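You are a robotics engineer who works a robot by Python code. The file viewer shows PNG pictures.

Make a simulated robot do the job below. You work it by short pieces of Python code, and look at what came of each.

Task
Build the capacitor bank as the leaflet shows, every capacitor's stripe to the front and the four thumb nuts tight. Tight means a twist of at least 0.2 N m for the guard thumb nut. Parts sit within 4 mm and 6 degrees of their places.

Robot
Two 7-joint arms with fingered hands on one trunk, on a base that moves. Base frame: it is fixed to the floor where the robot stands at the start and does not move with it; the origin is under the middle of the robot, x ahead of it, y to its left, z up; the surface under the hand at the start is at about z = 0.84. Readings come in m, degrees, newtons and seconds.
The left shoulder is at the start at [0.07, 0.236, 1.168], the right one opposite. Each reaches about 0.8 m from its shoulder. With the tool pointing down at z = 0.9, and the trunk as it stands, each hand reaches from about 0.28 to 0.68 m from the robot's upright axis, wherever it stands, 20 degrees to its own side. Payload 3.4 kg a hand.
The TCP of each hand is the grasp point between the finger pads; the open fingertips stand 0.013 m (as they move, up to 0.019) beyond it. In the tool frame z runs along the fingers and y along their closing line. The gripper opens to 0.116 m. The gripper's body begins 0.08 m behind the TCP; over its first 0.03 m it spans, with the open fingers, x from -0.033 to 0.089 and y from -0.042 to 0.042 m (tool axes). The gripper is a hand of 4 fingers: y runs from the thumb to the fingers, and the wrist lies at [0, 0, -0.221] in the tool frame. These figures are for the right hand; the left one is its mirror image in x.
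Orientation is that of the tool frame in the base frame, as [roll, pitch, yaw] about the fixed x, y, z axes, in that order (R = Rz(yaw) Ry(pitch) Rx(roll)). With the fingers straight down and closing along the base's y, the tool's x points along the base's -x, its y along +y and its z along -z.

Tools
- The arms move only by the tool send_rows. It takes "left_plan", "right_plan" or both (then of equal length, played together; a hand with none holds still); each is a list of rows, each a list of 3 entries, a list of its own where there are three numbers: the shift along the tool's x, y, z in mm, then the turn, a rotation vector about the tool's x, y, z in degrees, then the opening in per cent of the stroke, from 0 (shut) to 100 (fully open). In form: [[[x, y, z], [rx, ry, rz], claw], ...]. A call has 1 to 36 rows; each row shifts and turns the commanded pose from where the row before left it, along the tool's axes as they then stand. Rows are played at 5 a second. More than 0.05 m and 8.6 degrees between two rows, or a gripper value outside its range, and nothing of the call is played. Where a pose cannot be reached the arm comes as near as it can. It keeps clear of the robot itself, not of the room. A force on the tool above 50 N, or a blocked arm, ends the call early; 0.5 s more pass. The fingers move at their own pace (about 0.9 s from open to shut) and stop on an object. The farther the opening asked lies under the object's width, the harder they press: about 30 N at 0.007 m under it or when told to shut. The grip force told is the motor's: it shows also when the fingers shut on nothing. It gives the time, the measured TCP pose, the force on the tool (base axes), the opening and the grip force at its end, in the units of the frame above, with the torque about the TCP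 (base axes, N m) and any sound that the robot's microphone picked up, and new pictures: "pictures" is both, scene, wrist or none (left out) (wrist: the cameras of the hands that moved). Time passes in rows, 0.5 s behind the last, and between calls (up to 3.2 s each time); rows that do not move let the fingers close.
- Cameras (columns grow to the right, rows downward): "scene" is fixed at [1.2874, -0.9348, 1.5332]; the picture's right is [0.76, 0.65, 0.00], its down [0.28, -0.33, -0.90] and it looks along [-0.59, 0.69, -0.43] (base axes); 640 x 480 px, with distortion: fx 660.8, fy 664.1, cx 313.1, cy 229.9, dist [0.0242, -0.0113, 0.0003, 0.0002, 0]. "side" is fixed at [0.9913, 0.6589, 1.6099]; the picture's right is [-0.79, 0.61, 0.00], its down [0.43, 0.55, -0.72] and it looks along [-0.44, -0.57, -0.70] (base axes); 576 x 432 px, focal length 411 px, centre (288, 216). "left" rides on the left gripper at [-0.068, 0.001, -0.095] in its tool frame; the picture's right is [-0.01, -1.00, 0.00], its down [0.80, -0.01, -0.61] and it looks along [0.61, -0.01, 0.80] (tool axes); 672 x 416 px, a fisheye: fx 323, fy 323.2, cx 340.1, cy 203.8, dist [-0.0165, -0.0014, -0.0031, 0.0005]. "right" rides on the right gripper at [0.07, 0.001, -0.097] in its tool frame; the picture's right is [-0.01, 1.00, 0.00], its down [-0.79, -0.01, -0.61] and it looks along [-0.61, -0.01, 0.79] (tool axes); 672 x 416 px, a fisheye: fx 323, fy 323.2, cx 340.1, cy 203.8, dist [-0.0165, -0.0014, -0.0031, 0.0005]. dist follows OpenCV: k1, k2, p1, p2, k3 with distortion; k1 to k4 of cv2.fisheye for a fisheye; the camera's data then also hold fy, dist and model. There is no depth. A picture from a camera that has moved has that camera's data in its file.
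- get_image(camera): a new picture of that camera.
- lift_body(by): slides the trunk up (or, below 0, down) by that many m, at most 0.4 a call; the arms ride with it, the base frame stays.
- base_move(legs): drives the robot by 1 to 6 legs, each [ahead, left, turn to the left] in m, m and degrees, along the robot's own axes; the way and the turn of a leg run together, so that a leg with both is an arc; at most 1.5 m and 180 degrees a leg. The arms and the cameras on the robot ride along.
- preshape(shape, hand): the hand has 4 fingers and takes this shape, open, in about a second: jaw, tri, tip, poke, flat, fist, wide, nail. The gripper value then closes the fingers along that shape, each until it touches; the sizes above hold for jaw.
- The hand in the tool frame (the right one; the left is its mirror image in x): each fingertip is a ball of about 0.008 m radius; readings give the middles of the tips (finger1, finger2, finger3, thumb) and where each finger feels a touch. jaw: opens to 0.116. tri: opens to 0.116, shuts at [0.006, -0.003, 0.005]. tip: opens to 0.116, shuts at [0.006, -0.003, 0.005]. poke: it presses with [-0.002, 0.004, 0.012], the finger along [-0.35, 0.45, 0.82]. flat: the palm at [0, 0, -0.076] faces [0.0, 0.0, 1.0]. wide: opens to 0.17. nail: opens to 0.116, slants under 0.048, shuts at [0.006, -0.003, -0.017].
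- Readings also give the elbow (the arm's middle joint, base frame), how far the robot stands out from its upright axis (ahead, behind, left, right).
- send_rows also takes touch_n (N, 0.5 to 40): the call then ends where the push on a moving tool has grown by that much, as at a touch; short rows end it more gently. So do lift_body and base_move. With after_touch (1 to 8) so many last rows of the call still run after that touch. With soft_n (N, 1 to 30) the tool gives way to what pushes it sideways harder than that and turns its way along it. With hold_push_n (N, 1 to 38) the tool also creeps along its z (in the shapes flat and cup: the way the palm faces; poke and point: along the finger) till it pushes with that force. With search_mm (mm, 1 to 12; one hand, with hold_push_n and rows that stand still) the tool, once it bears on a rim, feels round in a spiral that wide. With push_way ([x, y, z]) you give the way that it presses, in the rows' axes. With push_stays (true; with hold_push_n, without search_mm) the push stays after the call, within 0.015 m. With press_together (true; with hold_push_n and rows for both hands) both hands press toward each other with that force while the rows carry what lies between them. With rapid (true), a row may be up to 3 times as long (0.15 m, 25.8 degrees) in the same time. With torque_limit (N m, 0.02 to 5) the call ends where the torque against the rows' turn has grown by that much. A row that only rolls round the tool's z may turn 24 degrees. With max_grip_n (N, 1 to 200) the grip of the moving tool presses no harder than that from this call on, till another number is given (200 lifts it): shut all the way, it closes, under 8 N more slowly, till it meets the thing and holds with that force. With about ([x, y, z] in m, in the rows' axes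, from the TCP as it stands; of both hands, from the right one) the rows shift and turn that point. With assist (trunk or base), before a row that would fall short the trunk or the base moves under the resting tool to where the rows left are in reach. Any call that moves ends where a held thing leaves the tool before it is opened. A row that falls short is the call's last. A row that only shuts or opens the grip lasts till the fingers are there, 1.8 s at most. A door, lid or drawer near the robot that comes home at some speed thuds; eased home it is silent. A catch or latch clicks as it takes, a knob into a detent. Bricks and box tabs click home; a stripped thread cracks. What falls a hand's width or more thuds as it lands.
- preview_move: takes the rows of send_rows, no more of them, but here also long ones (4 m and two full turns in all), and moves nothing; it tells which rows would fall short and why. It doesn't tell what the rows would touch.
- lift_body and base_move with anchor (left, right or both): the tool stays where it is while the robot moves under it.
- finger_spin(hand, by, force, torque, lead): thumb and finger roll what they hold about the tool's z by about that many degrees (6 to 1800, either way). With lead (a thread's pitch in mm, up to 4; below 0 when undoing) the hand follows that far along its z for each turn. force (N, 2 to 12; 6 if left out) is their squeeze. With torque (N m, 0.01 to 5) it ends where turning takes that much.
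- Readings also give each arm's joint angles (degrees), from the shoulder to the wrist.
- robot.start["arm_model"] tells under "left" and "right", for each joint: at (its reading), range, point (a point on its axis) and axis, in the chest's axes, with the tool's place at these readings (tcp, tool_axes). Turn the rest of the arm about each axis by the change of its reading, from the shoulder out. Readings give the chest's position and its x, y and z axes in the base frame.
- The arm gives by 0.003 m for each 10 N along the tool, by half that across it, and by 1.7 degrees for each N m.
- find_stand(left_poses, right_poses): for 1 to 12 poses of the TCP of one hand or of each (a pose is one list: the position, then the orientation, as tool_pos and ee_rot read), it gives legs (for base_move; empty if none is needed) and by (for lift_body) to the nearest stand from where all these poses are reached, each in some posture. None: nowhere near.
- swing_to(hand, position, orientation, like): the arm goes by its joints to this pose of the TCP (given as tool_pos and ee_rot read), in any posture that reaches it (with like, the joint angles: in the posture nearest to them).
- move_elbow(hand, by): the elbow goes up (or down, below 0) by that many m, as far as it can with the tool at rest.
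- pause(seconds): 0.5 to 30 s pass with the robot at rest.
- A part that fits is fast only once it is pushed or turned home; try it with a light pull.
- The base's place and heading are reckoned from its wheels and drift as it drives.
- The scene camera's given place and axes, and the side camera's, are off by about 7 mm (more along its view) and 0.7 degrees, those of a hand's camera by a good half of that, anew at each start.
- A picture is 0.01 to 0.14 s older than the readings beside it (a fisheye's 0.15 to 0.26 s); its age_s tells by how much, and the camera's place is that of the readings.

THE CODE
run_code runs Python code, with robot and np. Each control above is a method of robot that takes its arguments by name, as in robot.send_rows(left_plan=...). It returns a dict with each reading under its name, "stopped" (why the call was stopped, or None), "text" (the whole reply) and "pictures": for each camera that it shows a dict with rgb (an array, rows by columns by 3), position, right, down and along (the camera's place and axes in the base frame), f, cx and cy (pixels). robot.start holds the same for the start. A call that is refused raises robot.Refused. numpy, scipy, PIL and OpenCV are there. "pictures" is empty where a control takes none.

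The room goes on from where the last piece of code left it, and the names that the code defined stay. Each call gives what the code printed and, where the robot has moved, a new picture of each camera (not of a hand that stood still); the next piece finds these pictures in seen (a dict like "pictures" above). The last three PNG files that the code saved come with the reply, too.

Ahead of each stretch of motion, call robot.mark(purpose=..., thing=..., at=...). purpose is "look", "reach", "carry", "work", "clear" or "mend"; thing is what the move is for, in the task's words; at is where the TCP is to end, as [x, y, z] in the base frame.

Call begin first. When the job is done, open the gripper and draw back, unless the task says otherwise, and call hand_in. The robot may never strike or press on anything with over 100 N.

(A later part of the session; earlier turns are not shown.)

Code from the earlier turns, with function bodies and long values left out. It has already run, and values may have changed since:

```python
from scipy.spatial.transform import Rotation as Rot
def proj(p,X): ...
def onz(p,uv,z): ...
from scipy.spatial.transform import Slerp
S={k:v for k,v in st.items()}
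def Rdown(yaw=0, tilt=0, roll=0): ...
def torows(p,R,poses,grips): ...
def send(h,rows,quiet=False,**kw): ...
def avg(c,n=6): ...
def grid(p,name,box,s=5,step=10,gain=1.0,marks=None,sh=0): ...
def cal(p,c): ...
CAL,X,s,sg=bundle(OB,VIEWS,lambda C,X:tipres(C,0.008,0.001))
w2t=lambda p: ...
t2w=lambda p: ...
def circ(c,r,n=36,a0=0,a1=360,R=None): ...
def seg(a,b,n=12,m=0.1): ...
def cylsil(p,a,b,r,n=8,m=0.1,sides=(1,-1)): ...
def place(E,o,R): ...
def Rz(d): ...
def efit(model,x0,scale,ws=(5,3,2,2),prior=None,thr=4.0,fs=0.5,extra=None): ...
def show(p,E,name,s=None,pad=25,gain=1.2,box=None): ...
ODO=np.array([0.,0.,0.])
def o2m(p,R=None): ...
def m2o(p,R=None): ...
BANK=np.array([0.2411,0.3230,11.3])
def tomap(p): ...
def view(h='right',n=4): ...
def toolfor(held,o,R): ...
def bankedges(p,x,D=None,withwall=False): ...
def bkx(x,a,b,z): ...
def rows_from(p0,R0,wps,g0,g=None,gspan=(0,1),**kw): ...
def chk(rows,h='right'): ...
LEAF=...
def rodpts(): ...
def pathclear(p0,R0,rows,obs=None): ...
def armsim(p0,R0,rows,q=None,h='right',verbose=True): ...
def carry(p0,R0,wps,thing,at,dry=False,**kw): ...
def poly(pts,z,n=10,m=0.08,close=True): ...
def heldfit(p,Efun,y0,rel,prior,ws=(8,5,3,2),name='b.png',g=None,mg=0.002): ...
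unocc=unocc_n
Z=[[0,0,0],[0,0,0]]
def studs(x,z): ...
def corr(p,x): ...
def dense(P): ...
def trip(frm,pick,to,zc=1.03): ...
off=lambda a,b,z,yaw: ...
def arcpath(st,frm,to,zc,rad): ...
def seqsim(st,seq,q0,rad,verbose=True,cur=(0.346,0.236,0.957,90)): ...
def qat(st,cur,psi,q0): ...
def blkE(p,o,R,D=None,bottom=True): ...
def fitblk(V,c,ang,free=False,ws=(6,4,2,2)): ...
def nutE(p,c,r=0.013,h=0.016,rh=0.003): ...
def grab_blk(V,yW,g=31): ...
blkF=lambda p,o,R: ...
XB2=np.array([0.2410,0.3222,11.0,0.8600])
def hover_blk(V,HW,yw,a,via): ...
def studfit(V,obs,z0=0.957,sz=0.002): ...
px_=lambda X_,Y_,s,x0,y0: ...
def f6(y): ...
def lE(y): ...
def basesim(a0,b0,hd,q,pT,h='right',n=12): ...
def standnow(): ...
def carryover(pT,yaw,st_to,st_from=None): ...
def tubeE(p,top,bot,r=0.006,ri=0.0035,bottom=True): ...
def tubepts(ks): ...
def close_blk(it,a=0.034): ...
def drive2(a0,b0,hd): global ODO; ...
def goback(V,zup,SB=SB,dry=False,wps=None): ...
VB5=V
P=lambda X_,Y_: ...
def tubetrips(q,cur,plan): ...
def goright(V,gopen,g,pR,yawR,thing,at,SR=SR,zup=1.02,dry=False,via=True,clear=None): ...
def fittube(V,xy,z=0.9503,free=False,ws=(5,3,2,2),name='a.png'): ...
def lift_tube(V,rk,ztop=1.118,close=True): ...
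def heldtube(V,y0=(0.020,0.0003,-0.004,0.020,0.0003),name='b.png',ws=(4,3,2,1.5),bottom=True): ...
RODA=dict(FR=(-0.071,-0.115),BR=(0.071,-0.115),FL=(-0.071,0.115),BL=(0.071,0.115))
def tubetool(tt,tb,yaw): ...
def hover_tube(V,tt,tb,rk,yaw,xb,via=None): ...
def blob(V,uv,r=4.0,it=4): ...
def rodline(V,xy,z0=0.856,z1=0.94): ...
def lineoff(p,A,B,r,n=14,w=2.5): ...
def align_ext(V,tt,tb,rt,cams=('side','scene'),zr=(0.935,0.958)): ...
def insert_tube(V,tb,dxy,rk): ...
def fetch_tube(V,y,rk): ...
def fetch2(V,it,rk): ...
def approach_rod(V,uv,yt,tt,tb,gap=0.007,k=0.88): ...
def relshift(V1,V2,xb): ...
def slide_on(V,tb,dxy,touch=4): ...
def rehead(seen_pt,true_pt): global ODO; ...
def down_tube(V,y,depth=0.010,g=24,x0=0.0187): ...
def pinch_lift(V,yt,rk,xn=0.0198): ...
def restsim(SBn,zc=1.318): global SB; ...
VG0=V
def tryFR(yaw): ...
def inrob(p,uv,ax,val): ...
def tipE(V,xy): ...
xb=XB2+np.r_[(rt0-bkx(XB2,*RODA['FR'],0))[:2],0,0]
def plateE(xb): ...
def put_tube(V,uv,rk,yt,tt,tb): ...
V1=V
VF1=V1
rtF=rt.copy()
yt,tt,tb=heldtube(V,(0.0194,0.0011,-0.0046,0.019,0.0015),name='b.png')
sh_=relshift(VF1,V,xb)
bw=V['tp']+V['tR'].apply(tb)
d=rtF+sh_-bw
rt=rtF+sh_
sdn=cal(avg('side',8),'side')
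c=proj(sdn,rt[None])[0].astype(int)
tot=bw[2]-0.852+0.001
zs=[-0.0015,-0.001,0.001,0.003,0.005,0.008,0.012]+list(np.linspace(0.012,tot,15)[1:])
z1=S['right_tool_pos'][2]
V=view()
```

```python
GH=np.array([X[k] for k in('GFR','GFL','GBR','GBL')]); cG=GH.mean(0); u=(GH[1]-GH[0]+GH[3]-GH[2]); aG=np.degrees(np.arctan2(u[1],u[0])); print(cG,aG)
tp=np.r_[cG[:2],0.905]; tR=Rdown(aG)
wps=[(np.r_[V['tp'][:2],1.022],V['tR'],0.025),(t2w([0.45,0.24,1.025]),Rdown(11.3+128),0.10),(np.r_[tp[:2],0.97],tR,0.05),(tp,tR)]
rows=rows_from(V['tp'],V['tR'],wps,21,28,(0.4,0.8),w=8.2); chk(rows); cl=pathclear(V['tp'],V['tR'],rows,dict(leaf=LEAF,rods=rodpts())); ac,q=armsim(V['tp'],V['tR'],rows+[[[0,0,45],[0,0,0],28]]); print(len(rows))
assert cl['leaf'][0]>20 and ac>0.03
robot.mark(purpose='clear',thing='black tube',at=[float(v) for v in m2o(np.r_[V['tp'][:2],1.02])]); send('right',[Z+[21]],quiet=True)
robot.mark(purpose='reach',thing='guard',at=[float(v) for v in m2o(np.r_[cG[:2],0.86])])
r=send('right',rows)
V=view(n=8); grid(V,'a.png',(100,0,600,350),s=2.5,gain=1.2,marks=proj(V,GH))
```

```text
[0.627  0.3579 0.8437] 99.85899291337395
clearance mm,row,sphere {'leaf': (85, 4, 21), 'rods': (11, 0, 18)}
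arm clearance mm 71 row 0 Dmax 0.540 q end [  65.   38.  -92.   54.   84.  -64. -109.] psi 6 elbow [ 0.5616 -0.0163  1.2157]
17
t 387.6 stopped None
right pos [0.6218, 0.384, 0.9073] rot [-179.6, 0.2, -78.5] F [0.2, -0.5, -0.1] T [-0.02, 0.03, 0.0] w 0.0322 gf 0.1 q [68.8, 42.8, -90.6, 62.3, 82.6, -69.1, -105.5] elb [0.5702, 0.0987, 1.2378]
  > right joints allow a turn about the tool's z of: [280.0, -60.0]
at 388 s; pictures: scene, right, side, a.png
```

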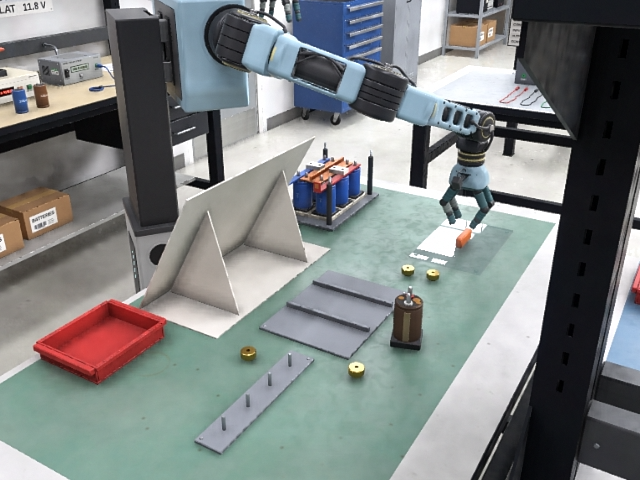

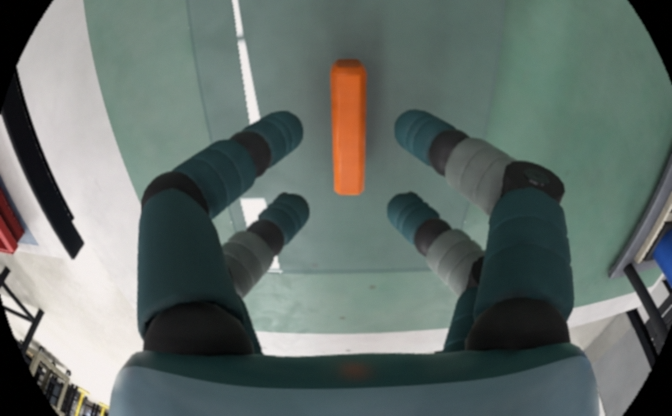

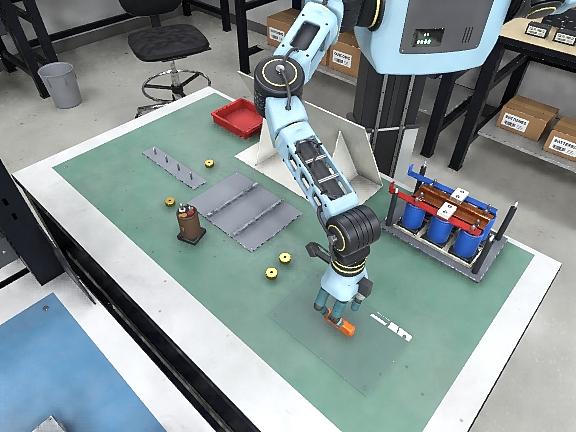

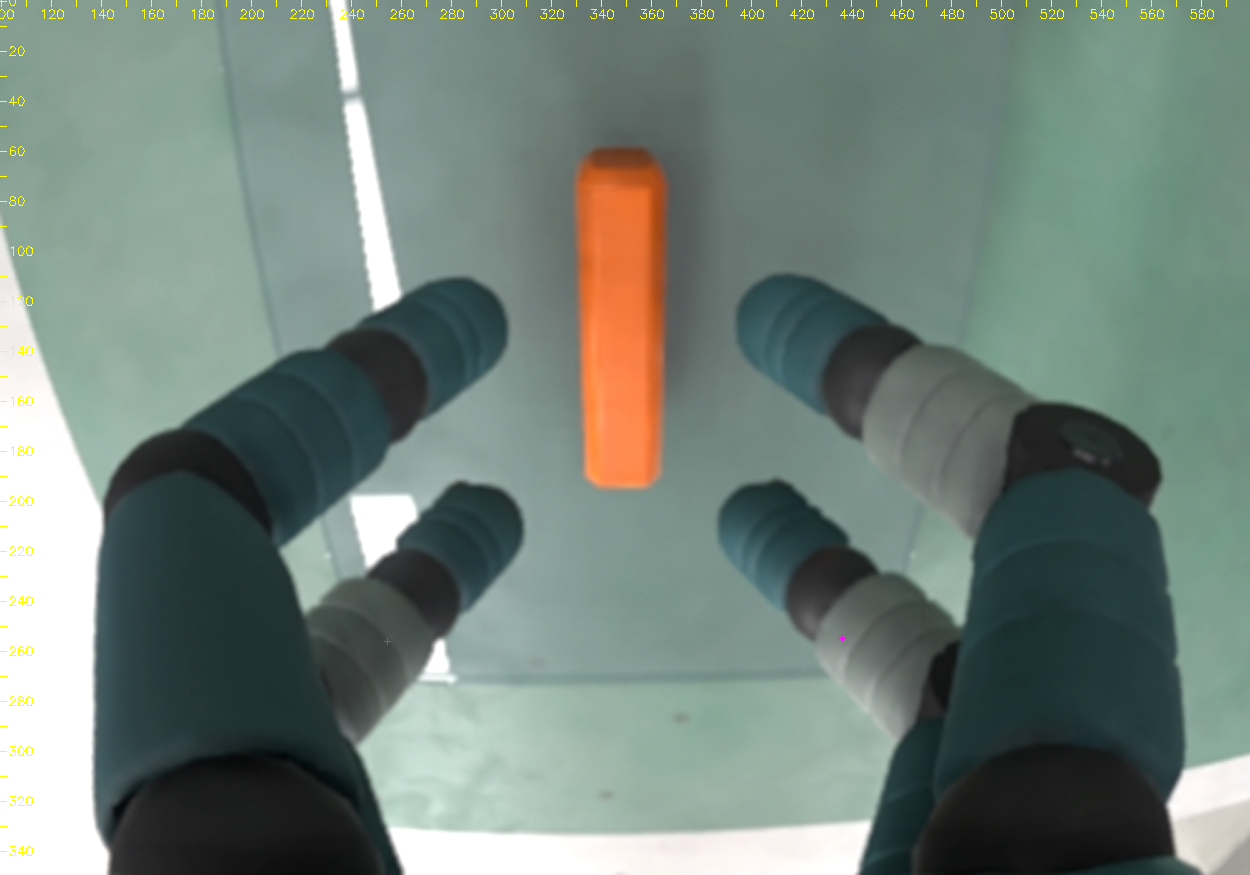

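```python
GD=dict(hw=0.083,hl=0.127,w=0.008,l=0.032,h=0.02,c=0.003)
def handleE(p,o,R,D=None):
    D=D or GD; w,l,h,c=D['w'],D['l'],D['h'],D['c']
    E=[seg([s_*w,-l+c,h-c],[s_*w,l-c,h-c],22,0.05) for s_ in(-1,1)]+[seg([-w+c,l-c,h],[w-c,l-c,h],6,0.1),seg([-w+c,-l,0.001],[w-c,-l,0.001],6,0.1),seg([-w+c,-l+c,h],[w-c,-l+c,h],5,0.15),seg([-w+c,-l,h-c],[w-c,-l,h-c],5,0.15)]
    return place(np.vstack(E),o,R)
def gplateE(p,o,R,D=None):
    D=D or GD; hw,hl=D['hw'],D['hl']
    return place(np.vstack([seg([s_*hw,-hl,-0.002],[s_*hw,hl,-0.002],60,0.02) for s_ in(-1,1)]+[seg([-hw,hl,-0.002],[hw,hl,-0.002],40,0.03)]),o,R)
def gm(y): D=dict(GD,hw=y[4],hl=y[5]); return gplateE(V,y[:3],Rz(y[3]),D)
L_=[np.ravel(onz(V,u,0.842)) for u in((189,10),(499,10),(350,272))]; print([Rz(90-aG).apply(p-cG) for p in L_])
d_=[Rz(90-aG).apply(p-cG) for p in L_]; y=np.r_[cG[:2]+Rz(aG-90).apply([(d_[0][0]+d_[1][0])/2,0,0])[:2],0.844,aG-90,(d_[0][0]-d_[1][0])/2,d_[2][1]]; mk=unocc(V,gm(y))
yg=efit(lambda y:[(V,gm(y)[mk])],y,[1e-3]*3+[1,1e-3,1e-3],(4,3,2,2),thr=1.0,prior=[.01,.0001,.0001,2,.01,.01]); print(yg)
def hm(y): return handleE(V,np.r_[y[:2],0.844],Rz(y[2]),dict(GD,w=y[3],l=y[4],h=y[5],c=y[6]))
yh=efit(lambda y:[(V,hm(y))],np.r_[yg[:2],yg[3],0.008,0.033,0.02,0.003],[1e-3,1e-3,1]+[1e-3]*4,(6,4,3,2,1.5),thr=2,prior=[.01,.01,2,.003,.005,.003,.001]); print(yh)
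show(V,np.vstack([gm(yg)[mk],hm(yh)]),'a.png',s=3); show(V,hm(yh),'b.png')
```

```text
[array([ 0.0811, -0.0627, -0.0017]), array([-0.0809, -0.062 , -0.0017]), array([-0.0035,  0.1347, -0.0017])]
fit n=68/64 med|r|=0.09 inl=0.97 sd [0.0001 0.0001 0.0001 0.1106 0.0001 0.0002]
[ 0.6269  0.3579  0.844  10.3727  0.0823  0.1362]
fit n=64/66 med|r|=0.08 inl=1.00 sd [0.0008 0.0044 0.1527 0.0001 0.0045 0.0008 0.0001]
[ 0.6257  0.3582 10.3577  0.0082  0.0329  0.022   0.0032]
a.png box (161, 0, 525, 298) s 3
b.png box (304, 26, 390, 203) s 5.084745762711864
at 388 s; pictures: a.png, b.png
```

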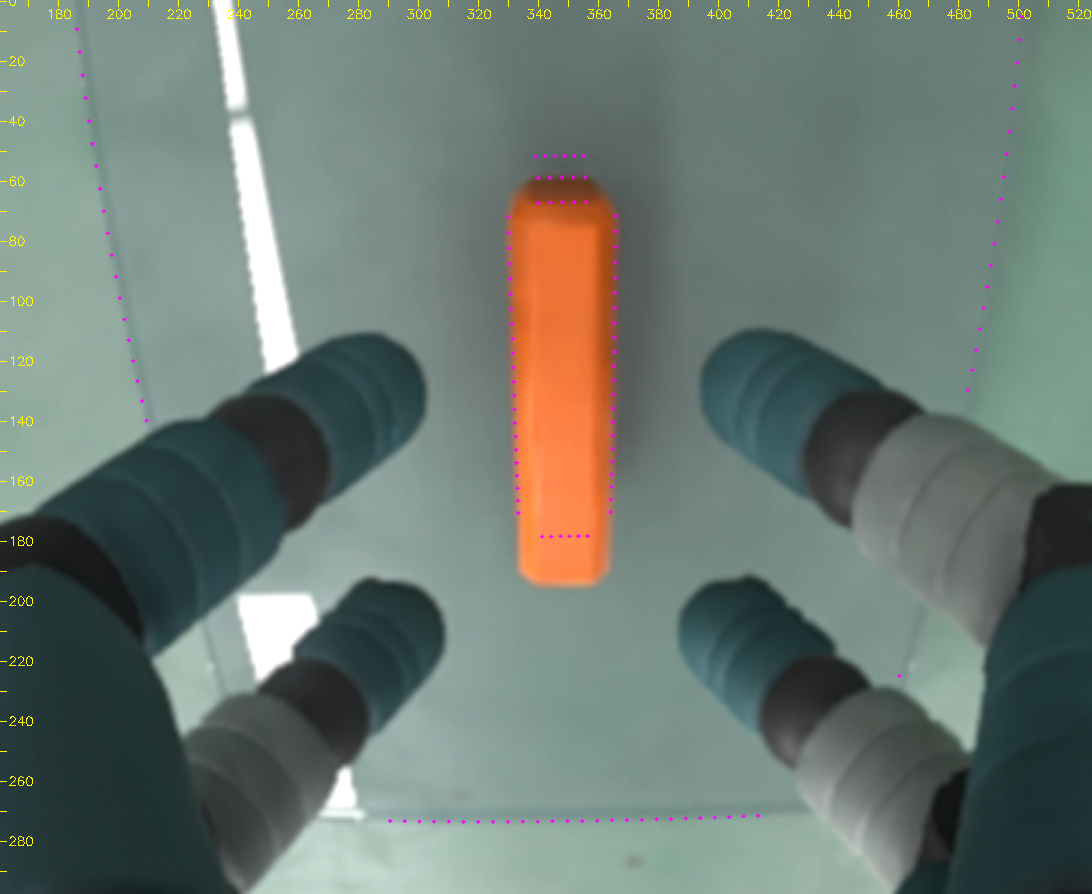

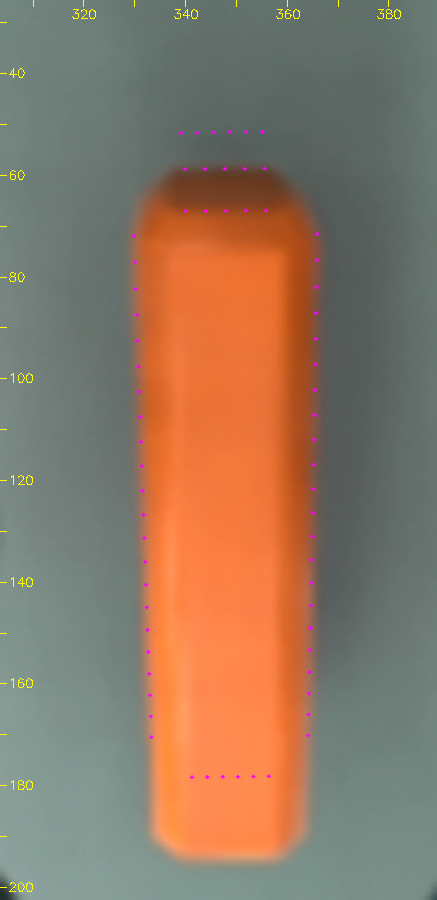

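```python
for z in(0.862,0.864,0.866,0.868):
    a_=np.ravel(onz(V,(348,74.6),z)); b_=np.ravel(onz(V,(348.5,194.6),z)); c_=np.ravel(onz(V,(348,67),z-0.003)); e_=np.ravel(onz(V,(348,59),0.847)); f_=np.ravel(onz(V,(348,59),0.844))
    print(z,[round(Rz(90-aG).apply(p-cG)[1]*1000,1) for p in(a_,b_,c_,e_,f_)])
def handleE(p,o,R,D=None):
    D=D or GD; w,l,h,c=D['w'],D['l'],D['h'],D['c']
    E=[seg([s_*w,-l+c,h-c],[s_*w,l-c,h-c],22,0.05) for s_ in(-1,1)]+[seg([-w+c,l-c,h],[w-c,l-c,h],8,0.1),seg([-w+c,-l,D.get('zb',c)],[w-c,-l,D.get('zb',c)],8,0.1),seg([-w+c,-l+c,h],[w-c,-l+c,h],6,0.15),seg([-w+c,-l,h-c],[w-c,-l,h-c],6,0.15)]
    return place(np.vstack(E),o,R)
c0=cG+Rz(aG-90).apply([-0.001,0.007,0])
yh=efit(lambda y:[(V,hm(y))],np.r_[c0[:2],10.36,0.008,0.035,0.022,0.003],[1e-3,1e-3,1]+[1e-3]*4,(3,2,1.5),thr=2,prior=[.01,.01,2,.003,.005,.003,.001]); print(yh,Rz(-10.36).apply(np.r_[yh[:2]-yg[:2],0]))
show(V,hm(yh),'b.png')
```

```text
0.862 [np.float64(-24.5), np.float64(43.9), np.float64(-27.5), np.float64(-28.8), np.float64(-28.2)]
0.864 [np.float64(-25.0), np.float64(42.4), np.float64(-27.9), np.float64(-28.8), np.float64(-28.2)]
0.866 [np.float64(-25.6), np.float64(40.9), np.float64(-28.4), np.float64(-28.8), np.float64(-28.2)]
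0.868 [np.float64(-26.1), np.float64(39.4), np.float64(-28.9), np.float64(-28.8), np.float64(-28.2)]
fit n=79/72 med|r|=0.10 inl=0.97 sd [0.0001 0.0002 0.1289 0.0001 0.0002 0.0006 0.0002]
[ 0.6246  0.3644 10.3385  0.0081  0.0357  0.023   0.0025] [-0.0011  0.0069  0.    ]
b.png box (305, 33, 390, 219) s 4.838709677419355
at 388 s; pictures: b.png
```

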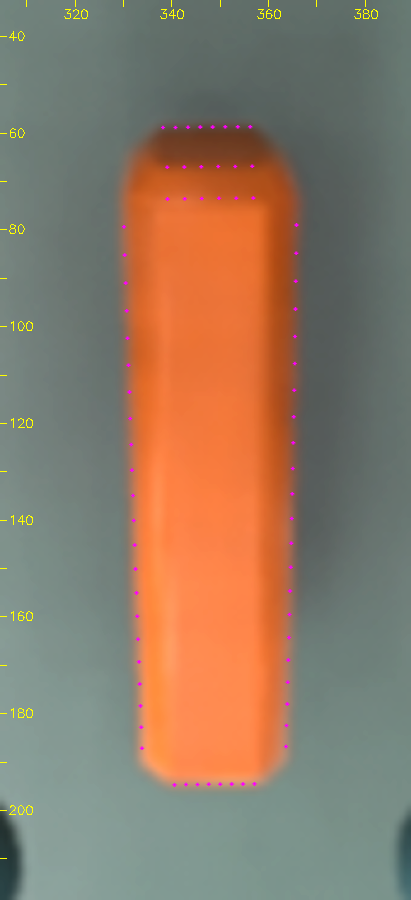

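```python
GD.update(w=0.0081,l=0.0355,h=0.023,c=0.0026,hw=0.0823,hl=0.1293)
cH=np.r_[yh[:2],0.844]; aH=yh[2]; VG1=V
tp=np.r_[V['tp'][:2]+0.88*(cH[:2]-V['tp'][:2]),0.8605]; tR=Rdown(aH+90); d=tp-V['tp']; print(d)
ps=[(V['tp']+[d[0]*f,d[1]*f,d[2]*k],Slerp([0,1],Rot.concatenate([V['tR'],tR]))(f)) for f,k in((0.45,0.15),(0.9,0.4),(1,0.65),(1,0.83),(1,0.94),(1,1))]
r=send('right',torows(V['tp'],V['tR'],ps,[28,26,24,24,24,24]),touch_n=4)
V=view(); y=efit(lambda y:[(V,handleE(V,y[:3],Rz(y[3])))],np.r_[cH,aH],[1e-3]*3+[1],(6,4,2,1.5),thr=2,prior=[.01,.01,.002,1]); it=V['tR'].inv().apply(y[:3]-V['tp']); print(y,'in tool',it); show(V,handleE(V,y[:3],Rz(y[3])),'b.png')
hF=lambda p,o,R:handleE(p,o,R)
if abs(it[0])<0.003 and abs(it[1])<0.002 and not r['stopped']:
    r=send('right',[Z+[0]]*3,max_grip_n=20); print(S['right_fingertips'])
    robot.mark(purpose='carry',thing='guard',at=[float(v) for v in m2o(bkx(XB2,0,0,0.118))])
    r=send('right',[[[0,0,-4],[0,0,0],0],[[0,0,-8],[0,0,0],0],[[0,0,-10],[0,0,0],0]])
    V=view(n=8); HG,yG=heldfit(V,hF,[it[0],0,it[2]-0.001,0,0,0],-90,[.005,.003,.003,3,3,3],name='a.png'); print(S['right_fingertips'])
```

```text
[-0.001   0.0029 -0.049 ]
t 390.1 stopped None
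right pos [0.6191, 0.386, 0.8594] rot [-179.9, -0.1, -77.9] F [0.2, -0.3, 1.5] T [0.04, 0.03, -0.04] w 0.0274 gf 0.1 q [63.7, 36.1, -90.0, 51.1, 82.6, -64.6, -110.3] elb [0.5526, 0.1156, 1.2158]
  > right joints allow a turn about the tool's z of: [280.0, -60.0]
fit n=76/72 med|r|=0.18 inl=0.92 sd [0.     0.0001 0.0002 0.1102]
[ 0.625   0.363   0.8422 10.3317] in tool [ 0.0004 -0.0011  0.0174]
b.png box (295, 51, 396, 279) s 3.9473684210526314
t 391.5 stopped None
right pos [0.6196, 0.3862, 0.8589] rot [-179.8, -0.1, -77.9] F [0.8, -0.2, 1.2] T [-0.02, 0.01, 0.02] w 0.0133 gf 19.9 q [63.7, 36.1, -90.0, 50.9, 82.6, -64.5, -110.4] elb [0.552, 0.1189, 1.2137]
  > right joints allow a turn about the tool's z of: [280.0, -60.0]
[[0.0189, 0.012, 0.0043], [-0.0187, 0.0124, 0.0036], [-0.0187, -0.014, 0.0046], [0.0179, -0.0142, 0.004]]
t 392.5 stopped None
right pos [0.6217, 0.3847, 0.8794] rot [-179.8, -0.1, -78.0] F [-0.5, 0.4, -3.4] T [0.0, -0.01, -0.04] w 0.0133 gf 19.7 q [65.5, 39.2, -89.5, 56.4, 81.9, -67.0, -108.1] elb [0.5619, 0.1093, 1.2244]
  > right joints allow a turn about the tool's z of: [280.0, -60.0]
fit n=64/59 med|r|=0.22 inl=0.92 sd [0.0001 0.0005 0.0002 0.2097 1.4764 0.1138]
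fit n=65/62 med|r|=0.15 inl=0.94 sd [0.0001 0.0005 0.0002 0.2289 1.5623 0.1216]
held [ 0.0006 -0.0008  0.0146 -0.8842 -0.5194 -0.0092]
a.png box (296, 53, 399, 283) s 3.9130434782608696
[[0.0189, 0.012, 0.0043], [-0.0187, 0.0124, 0.0036], [-0.0187, -0.014, 0.0046], [0.0179, -0.0142, 0.004]]
at 393 s; pictures: scene, right, side, b.png, a.png
```

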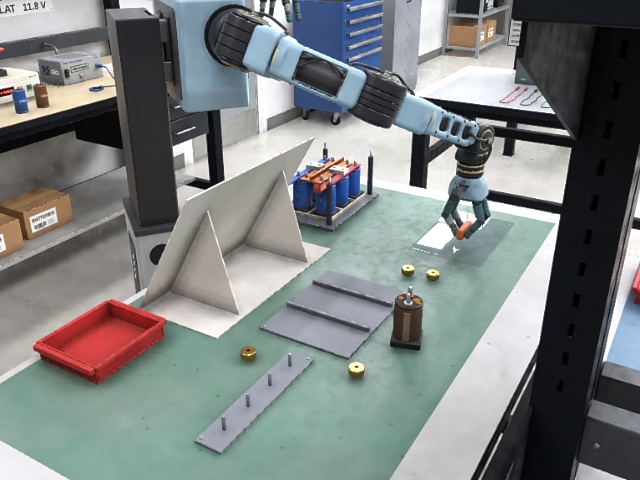

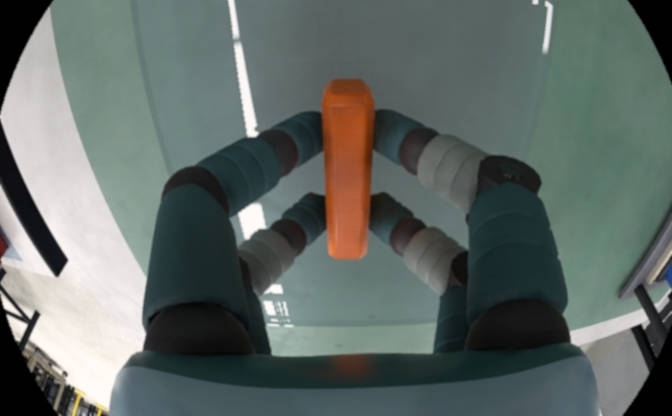

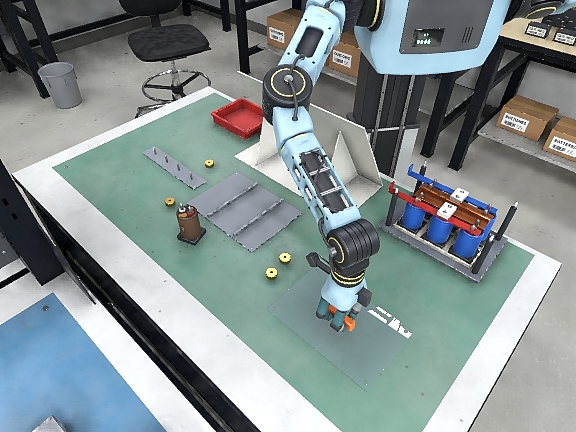

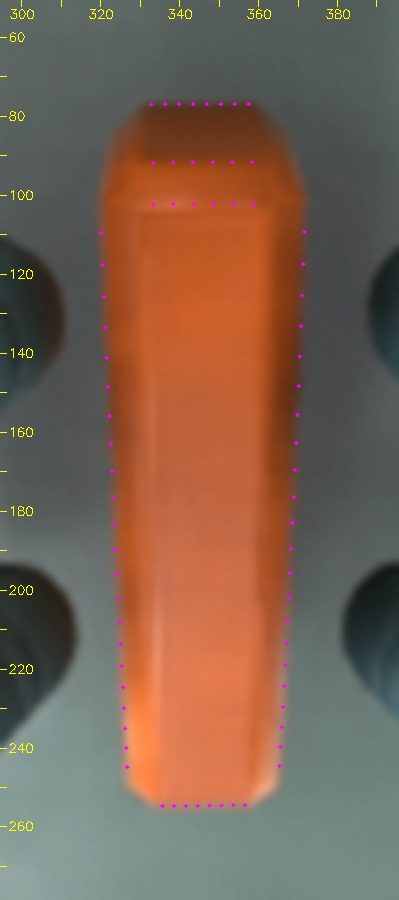

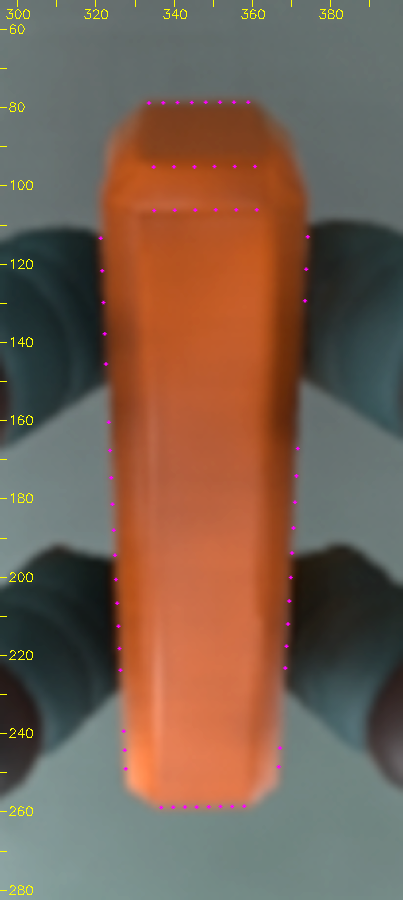

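```python
gF=lambda p,o,R:np.vstack([handleE(p,o,R),gplateE(p,o,R)])
HG,yG=heldfit(V,gF,yG,-90,[.005,.003,.003,3,3,3],ws=(4,3,2,2),name='b.png')
x,y_,h=S['robot x, y, heading']; pm=o2m([x,y_,0]); ODO=ODO.copy(); ODO[2]-=0.5; ODO[:2]+=(pm-o2m([x,y_,0]))[:2]; V=view()
tp,tR=toolfor(HG,np.r_[XB2[:2],0.9925],Rz(XB2[2])); print(w2t(tp),tR.as_euler('xyz',degrees=True))
r=carry(V['tp'],V['tR'],[(np.r_[V['tp'][:2]+0.08*(tp[:2]-V['tp'][:2]),1.035],V['tR'],0.07),(np.r_[tp[:2],1.04],tR,0.025),(tp,tR)],'guard',tp-[0,0,0.03],v=0.035)
V=view(n=8); HG,yG=heldfit(V,hF,yG,-90,[.003,.002,.002,2,.5,2],name=None)
rods=np.array([np.r_[bkx(XB2,*RODA[k],0)[:2],0.9754] for k in RODA]); oG=V['tp']+V['tR'].apply(HG[0]); RG=V['tR']*HG[1]; holes=np.array([oG+RG.apply([*RODA[k],0]) for k in RODA])
grid(V,'a.png',(100,0,600,350),s=2.5,gain=1.2,marks=proj(V,np.vstack([rods,holes,studs(XB2,0.955)])))
```

```text
fit n=117/124 med|r|=0.22 inl=0.85 sd [0.0001 0.     0.0001 0.0512 0.0766 0.0925]
fit n=115/122 med|r|=0.22 inl=0.86 sd [0.0001 0.     0.0001 0.0594 0.0848 0.0995]
held [ 0.0004 -0.001   0.0149  0.2729 -0.892   0.0216]
b.png box (105, 0, 577, 351) s 2.542372881355932
[0.2987 0.2692 1.0074] [179.1081  -0.2732 -79.0216]
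rows 17
clearance mm,row,sphere {'leaf': (112, 12, 28), 'rods': (97, 12, 18)}
arm clearance mm 116 row 16 Dmax 0.527 q end [ 75.  20. -92. 111.  75. -88. -36.] psi -9 elbow [0.5289 0.0671 1.2463]
t 396.6 stopped None
right pos [0.2317, 0.3327, 1.0054] rot [179.4, -0.4, -76.8] F [0.8, 0.7, -2.6] T [-0.02, 0.01, 0.0] w 0.0133 gf 20.0 q [75.5, 19.6, -93.2, 111.0, 74.9, -87.1, -36.1] elb [0.5024, 0.1906, 1.2498]
  > right joints allow a turn about the tool's z of: [220.0, -130.0]
fit n=66/61 med|r|=0.22 inl=0.92 sd [0.0001 0.0002 0.0002 0.2004 0.4778 0.107 ]
fit n=68/63 med|r|=0.18 inl=0.90 sd [0.0001 0.0002 0.0002 0.2396 0.4925 0.1268]
held [ 0.0004 -0.0009  0.015  -0.693  -0.8333 -0.1456]
at 397 s; pictures: scene, right, side, b.png, a.png
```

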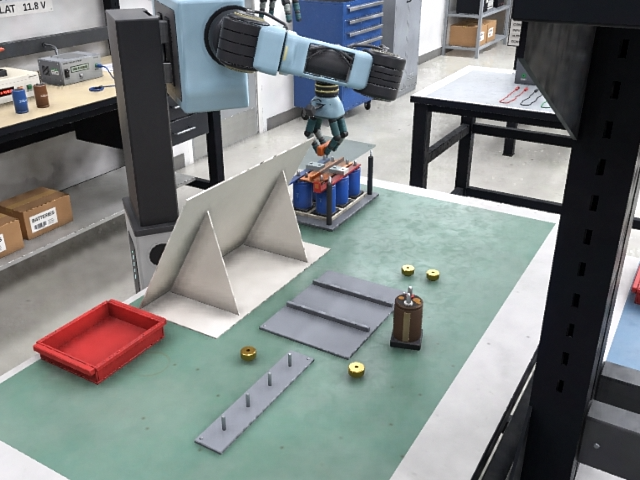

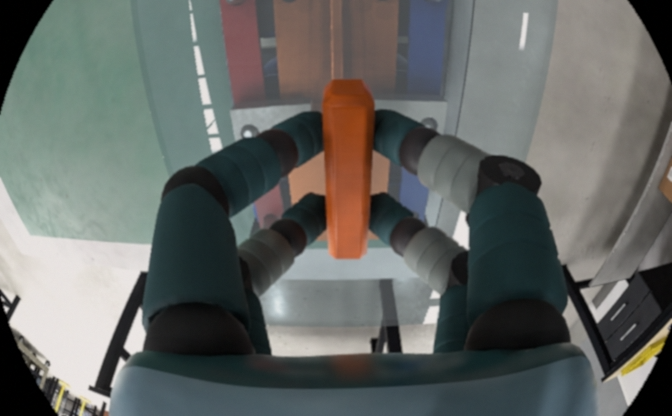

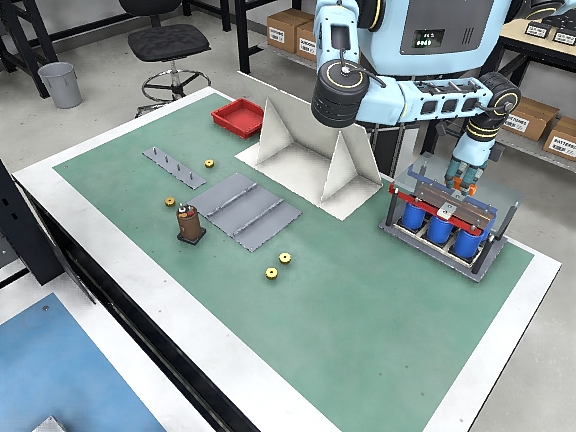

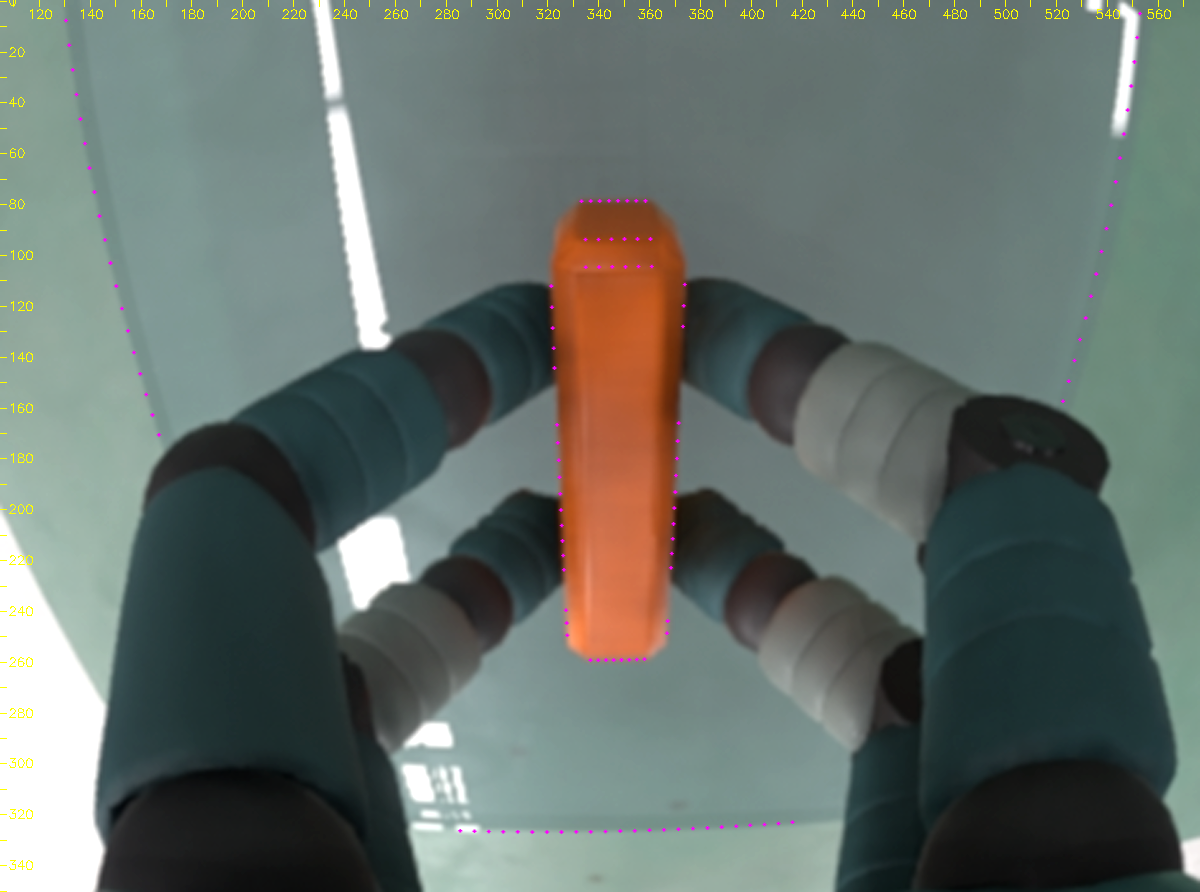

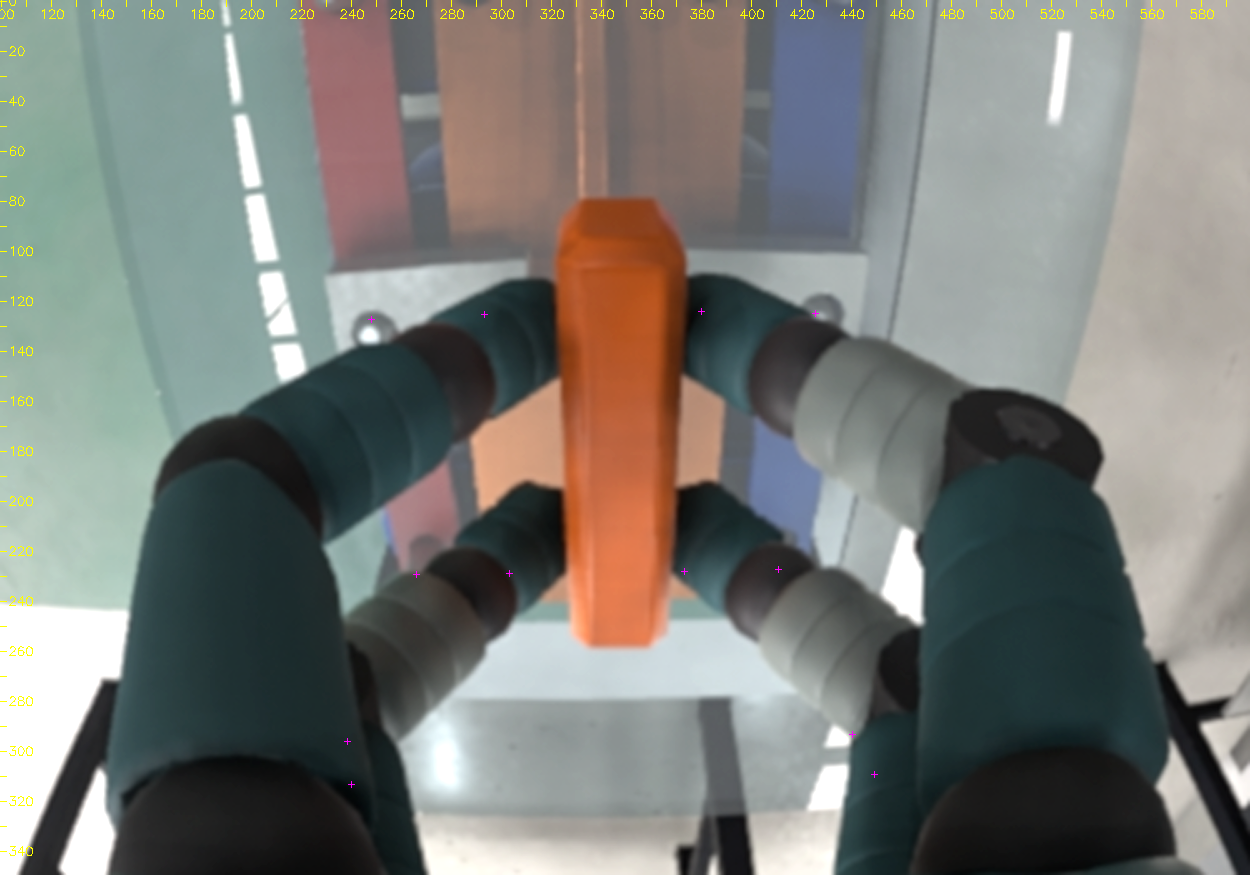

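```python
V=view(n=12); VGH=V
sdn=cal(avg('side',12),'side'); scn=cal(avg('scene',12),'scene'); lf=tomap(cal(avg('left',12),'left'))
im=V['rgb'][0:150,200:500].astype(np.float32); lo,hi=np.percentile(im,15),np.percentile(im,93); W_=dict(V); W_['rgb']=np.clip((V['rgb'].astype(np.float32)-lo)/(hi-lo)*255,0,255).astype(np.uint8)
grid(W_,'a.png',(200,0,500,160),s=4.5)
grid(sdn,'b.png',(370,135,540,290),s=7,marks=proj(sdn,np.vstack([rods,holes])))
c=proj(lf,rods).mean(0).astype(int); print(c); grid(lf,'c.png',(c[0]-80,c[1]-80,min(672,c[0]+80),c[1]+80),s=6,marks=proj(lf,np.vstack([rods,holes])))
```

```text
[573 198]
at 397 s; pictures: a.png, b.png, c.png
```

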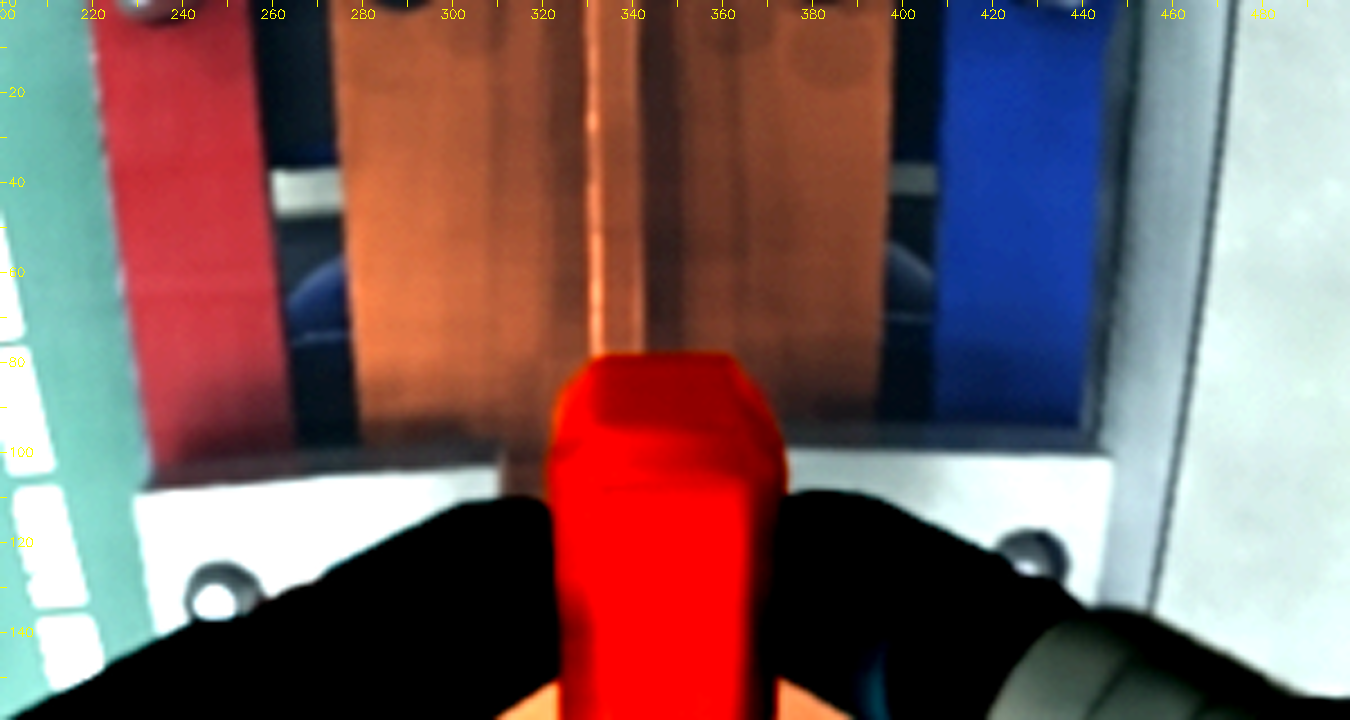

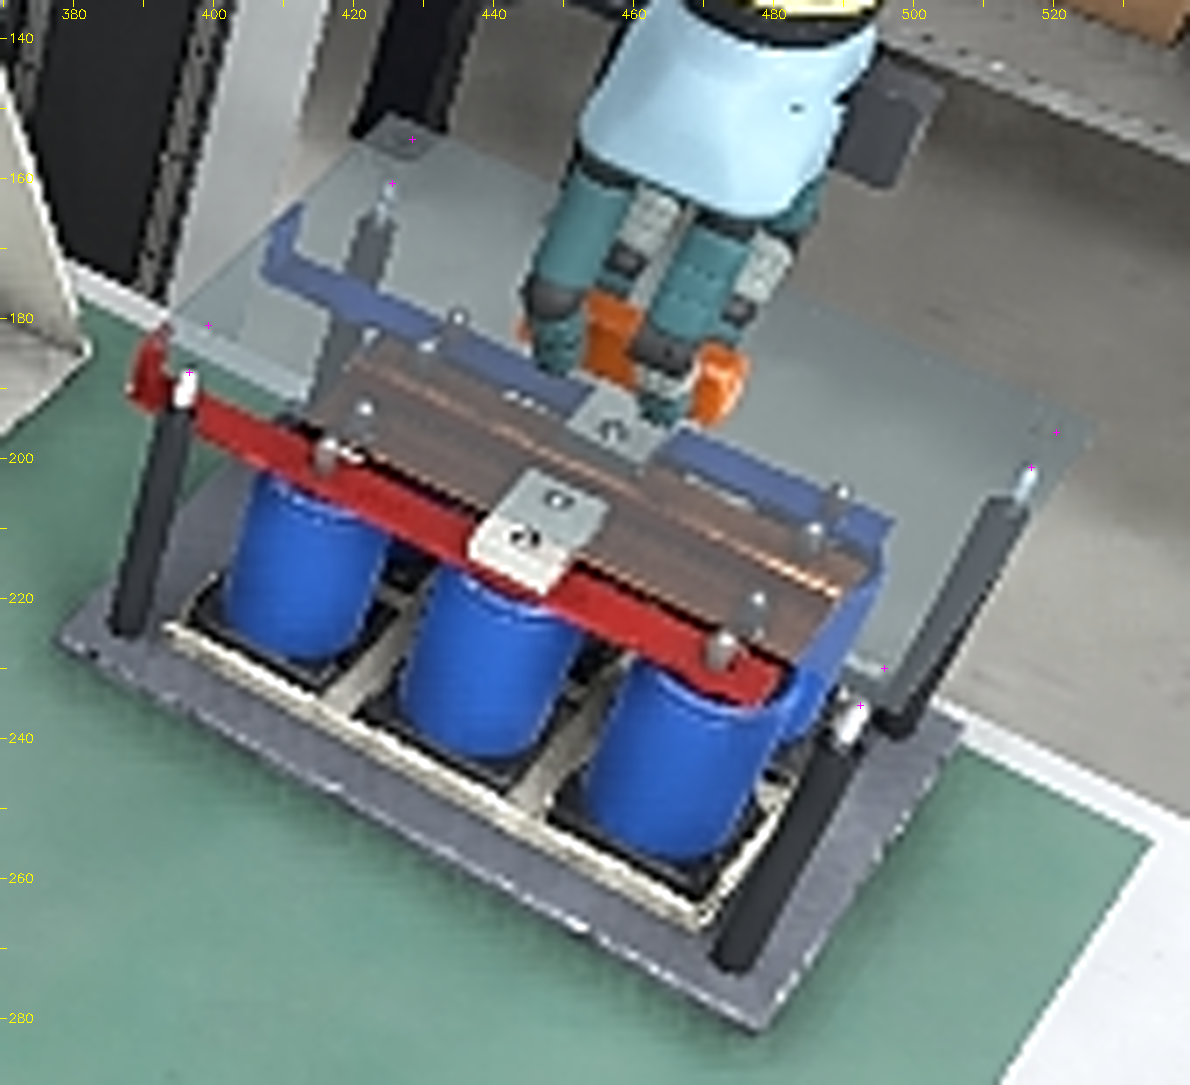

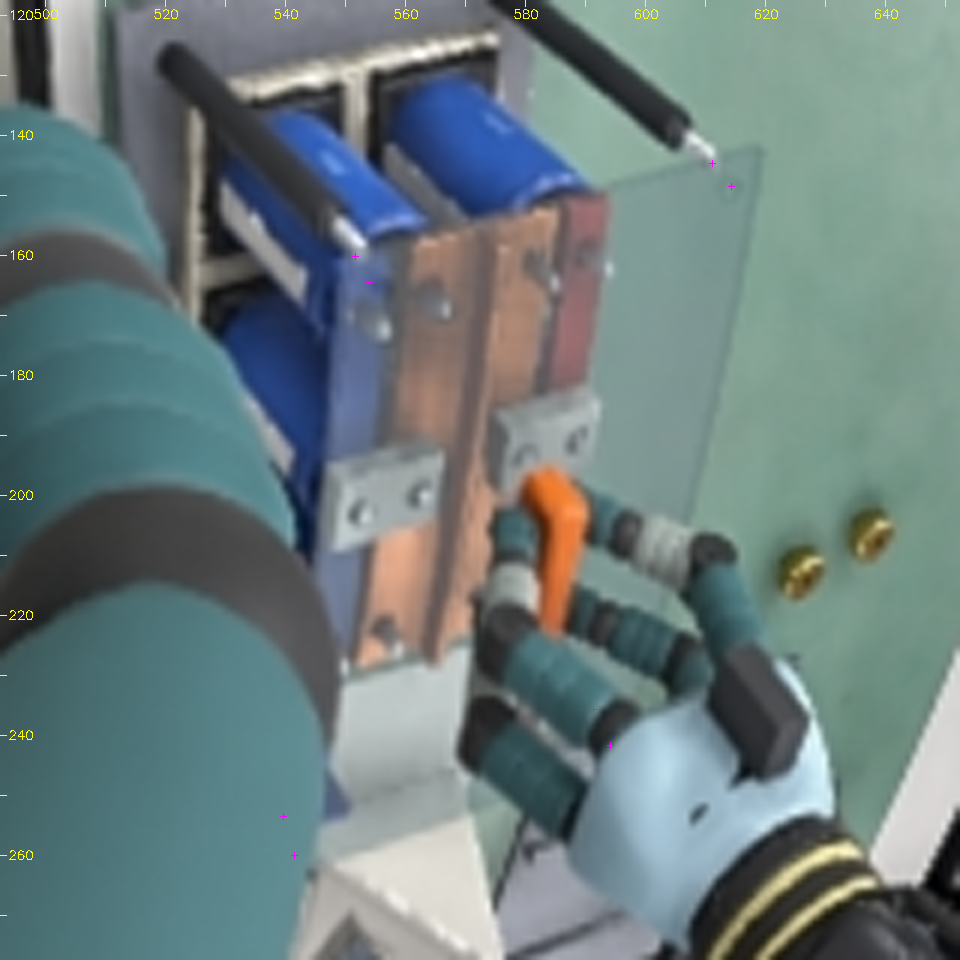

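```python
Z0=dict(link=0.9435,top=0.9540)
def feat(F,name):
    """edges in the bank frame; F[name]=(da,db,dyaw)"""
    da,db,dy=F[name]; zl=F['zl']; R=Rz(dy)
    if name in('red','blue'):
        a=0.046 if name=='red' else -0.046
        E=np.vstack([seg([s_*0.009,-0.13,0],[s_*0.009,0.0875,0],50,0.01) for s_ in(-1,1)]+[circ([0,b,0],0.0051,14) for b in(-0.07,0.07)]+[seg([-0.009,0.0875,0],[0.009,0.0875,0],6,0.15)]); return place(E,np.array([a+da,db,zl]),R)
    if name=='link':
        E=np.vstack([seg([s_*0.03,-0.0875,0],[s_*0.03,0.0875,0],50,0.01) for s_ in(-1,1)]+[seg([-0.03,s_*0.0875,0],[0.03,s_*0.0875,0],14,0.05) for s_ in(-1,1)]); return place(E,np.array([da,db,zl]),R)
    if name in('fb','bb'):
        a=-0.034 if name=='fb' else 0.034
        E=np.vstack([poly([(-0.021,-0.014),(0.021,-0.014),(0.021,0.014),(-0.021,0.014)],0,10,0.08)]+[circ([s_*0.012,0,0],0.0049,12) for s_ in(-1,1)]); return place(E,np.array([a+da,db,zl+0.010]),R)
def bankR(y): return Rz(y[3])*Rot.from_euler('xy',y[4:6],degrees=True)
def rodsE(p,y,ks):
    R=bankR(y); L=[]
    for k in ks:
        f=lambda z:y[:3]+R.apply([*RODA[k],z]); az=np.degrees(np.arctan2(*(p['position']-f(0.97))[[1,0]]))
        L+=[cylsil(p,f(0.856),f(0.973),0.003,30,0.0)]
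    return np.vstack(L)
def wallsE(p,y):
    x=np.array([0,0,0,0.8592]); pp=dict(p); E=bankedges(p,np.r_[BANK[:2],0,0.8592]); E[:,:2]-=BANK[:2]; return place(E,y[:3],bankR(y))
p=VB5; y0=np.array([0.2422,0.3206,0,11.27,0,0.])
Ew=wallsE(p,y0); loc=bankR(y0).inv().apply(Ew[:,:3]-y0[:3]); mw=(loc[:,0]>0.05)&(proj(p,Ew[:,:3])[:,1]<78)
ex=lambda y:np.r_[y[4:6]/0.4,y[2]/0.002]*0.5
yb5=efit(lambda y:[(p,np.vstack([rodsE(p,y,['BL','BR']),wallsE(p,y)[mw]]))],y0,[1e-3]*3+[1]*3,(3,2,1.5,1.5),thr=3,extra=ex); print(yb5)
F=dict(red=(0,0,0.9),blue=(0,0,0.9),link=(0.001,0,0),fb=(0,0,0),bb=(0,0,0),zl=0.9425)
allE=[rodsE(p,yb5,['BL','BR']),wallsE(p,yb5)[mw]]+[place(feat(F,n),yb5[:3],bankR(yb5)) for n in('red','blue','link','fb')]
allE=np.vstack(allE); show(p,allE[unocc(p,allE)],'a.png',box=(60,10,640,300),s=2.4)
```

```text
fit n=164/171 med|r|=0.30 inl=0.88 sd [0.0012 0.0032 0.0004 0.0659 0.2206 0.0626]
[ 0.236   0.3256 -0.0015 11.0138  0.34    0.2458]
a.png box (60, 10, 640, 300) s 2.4
at 397 s; pictures: a.png
```

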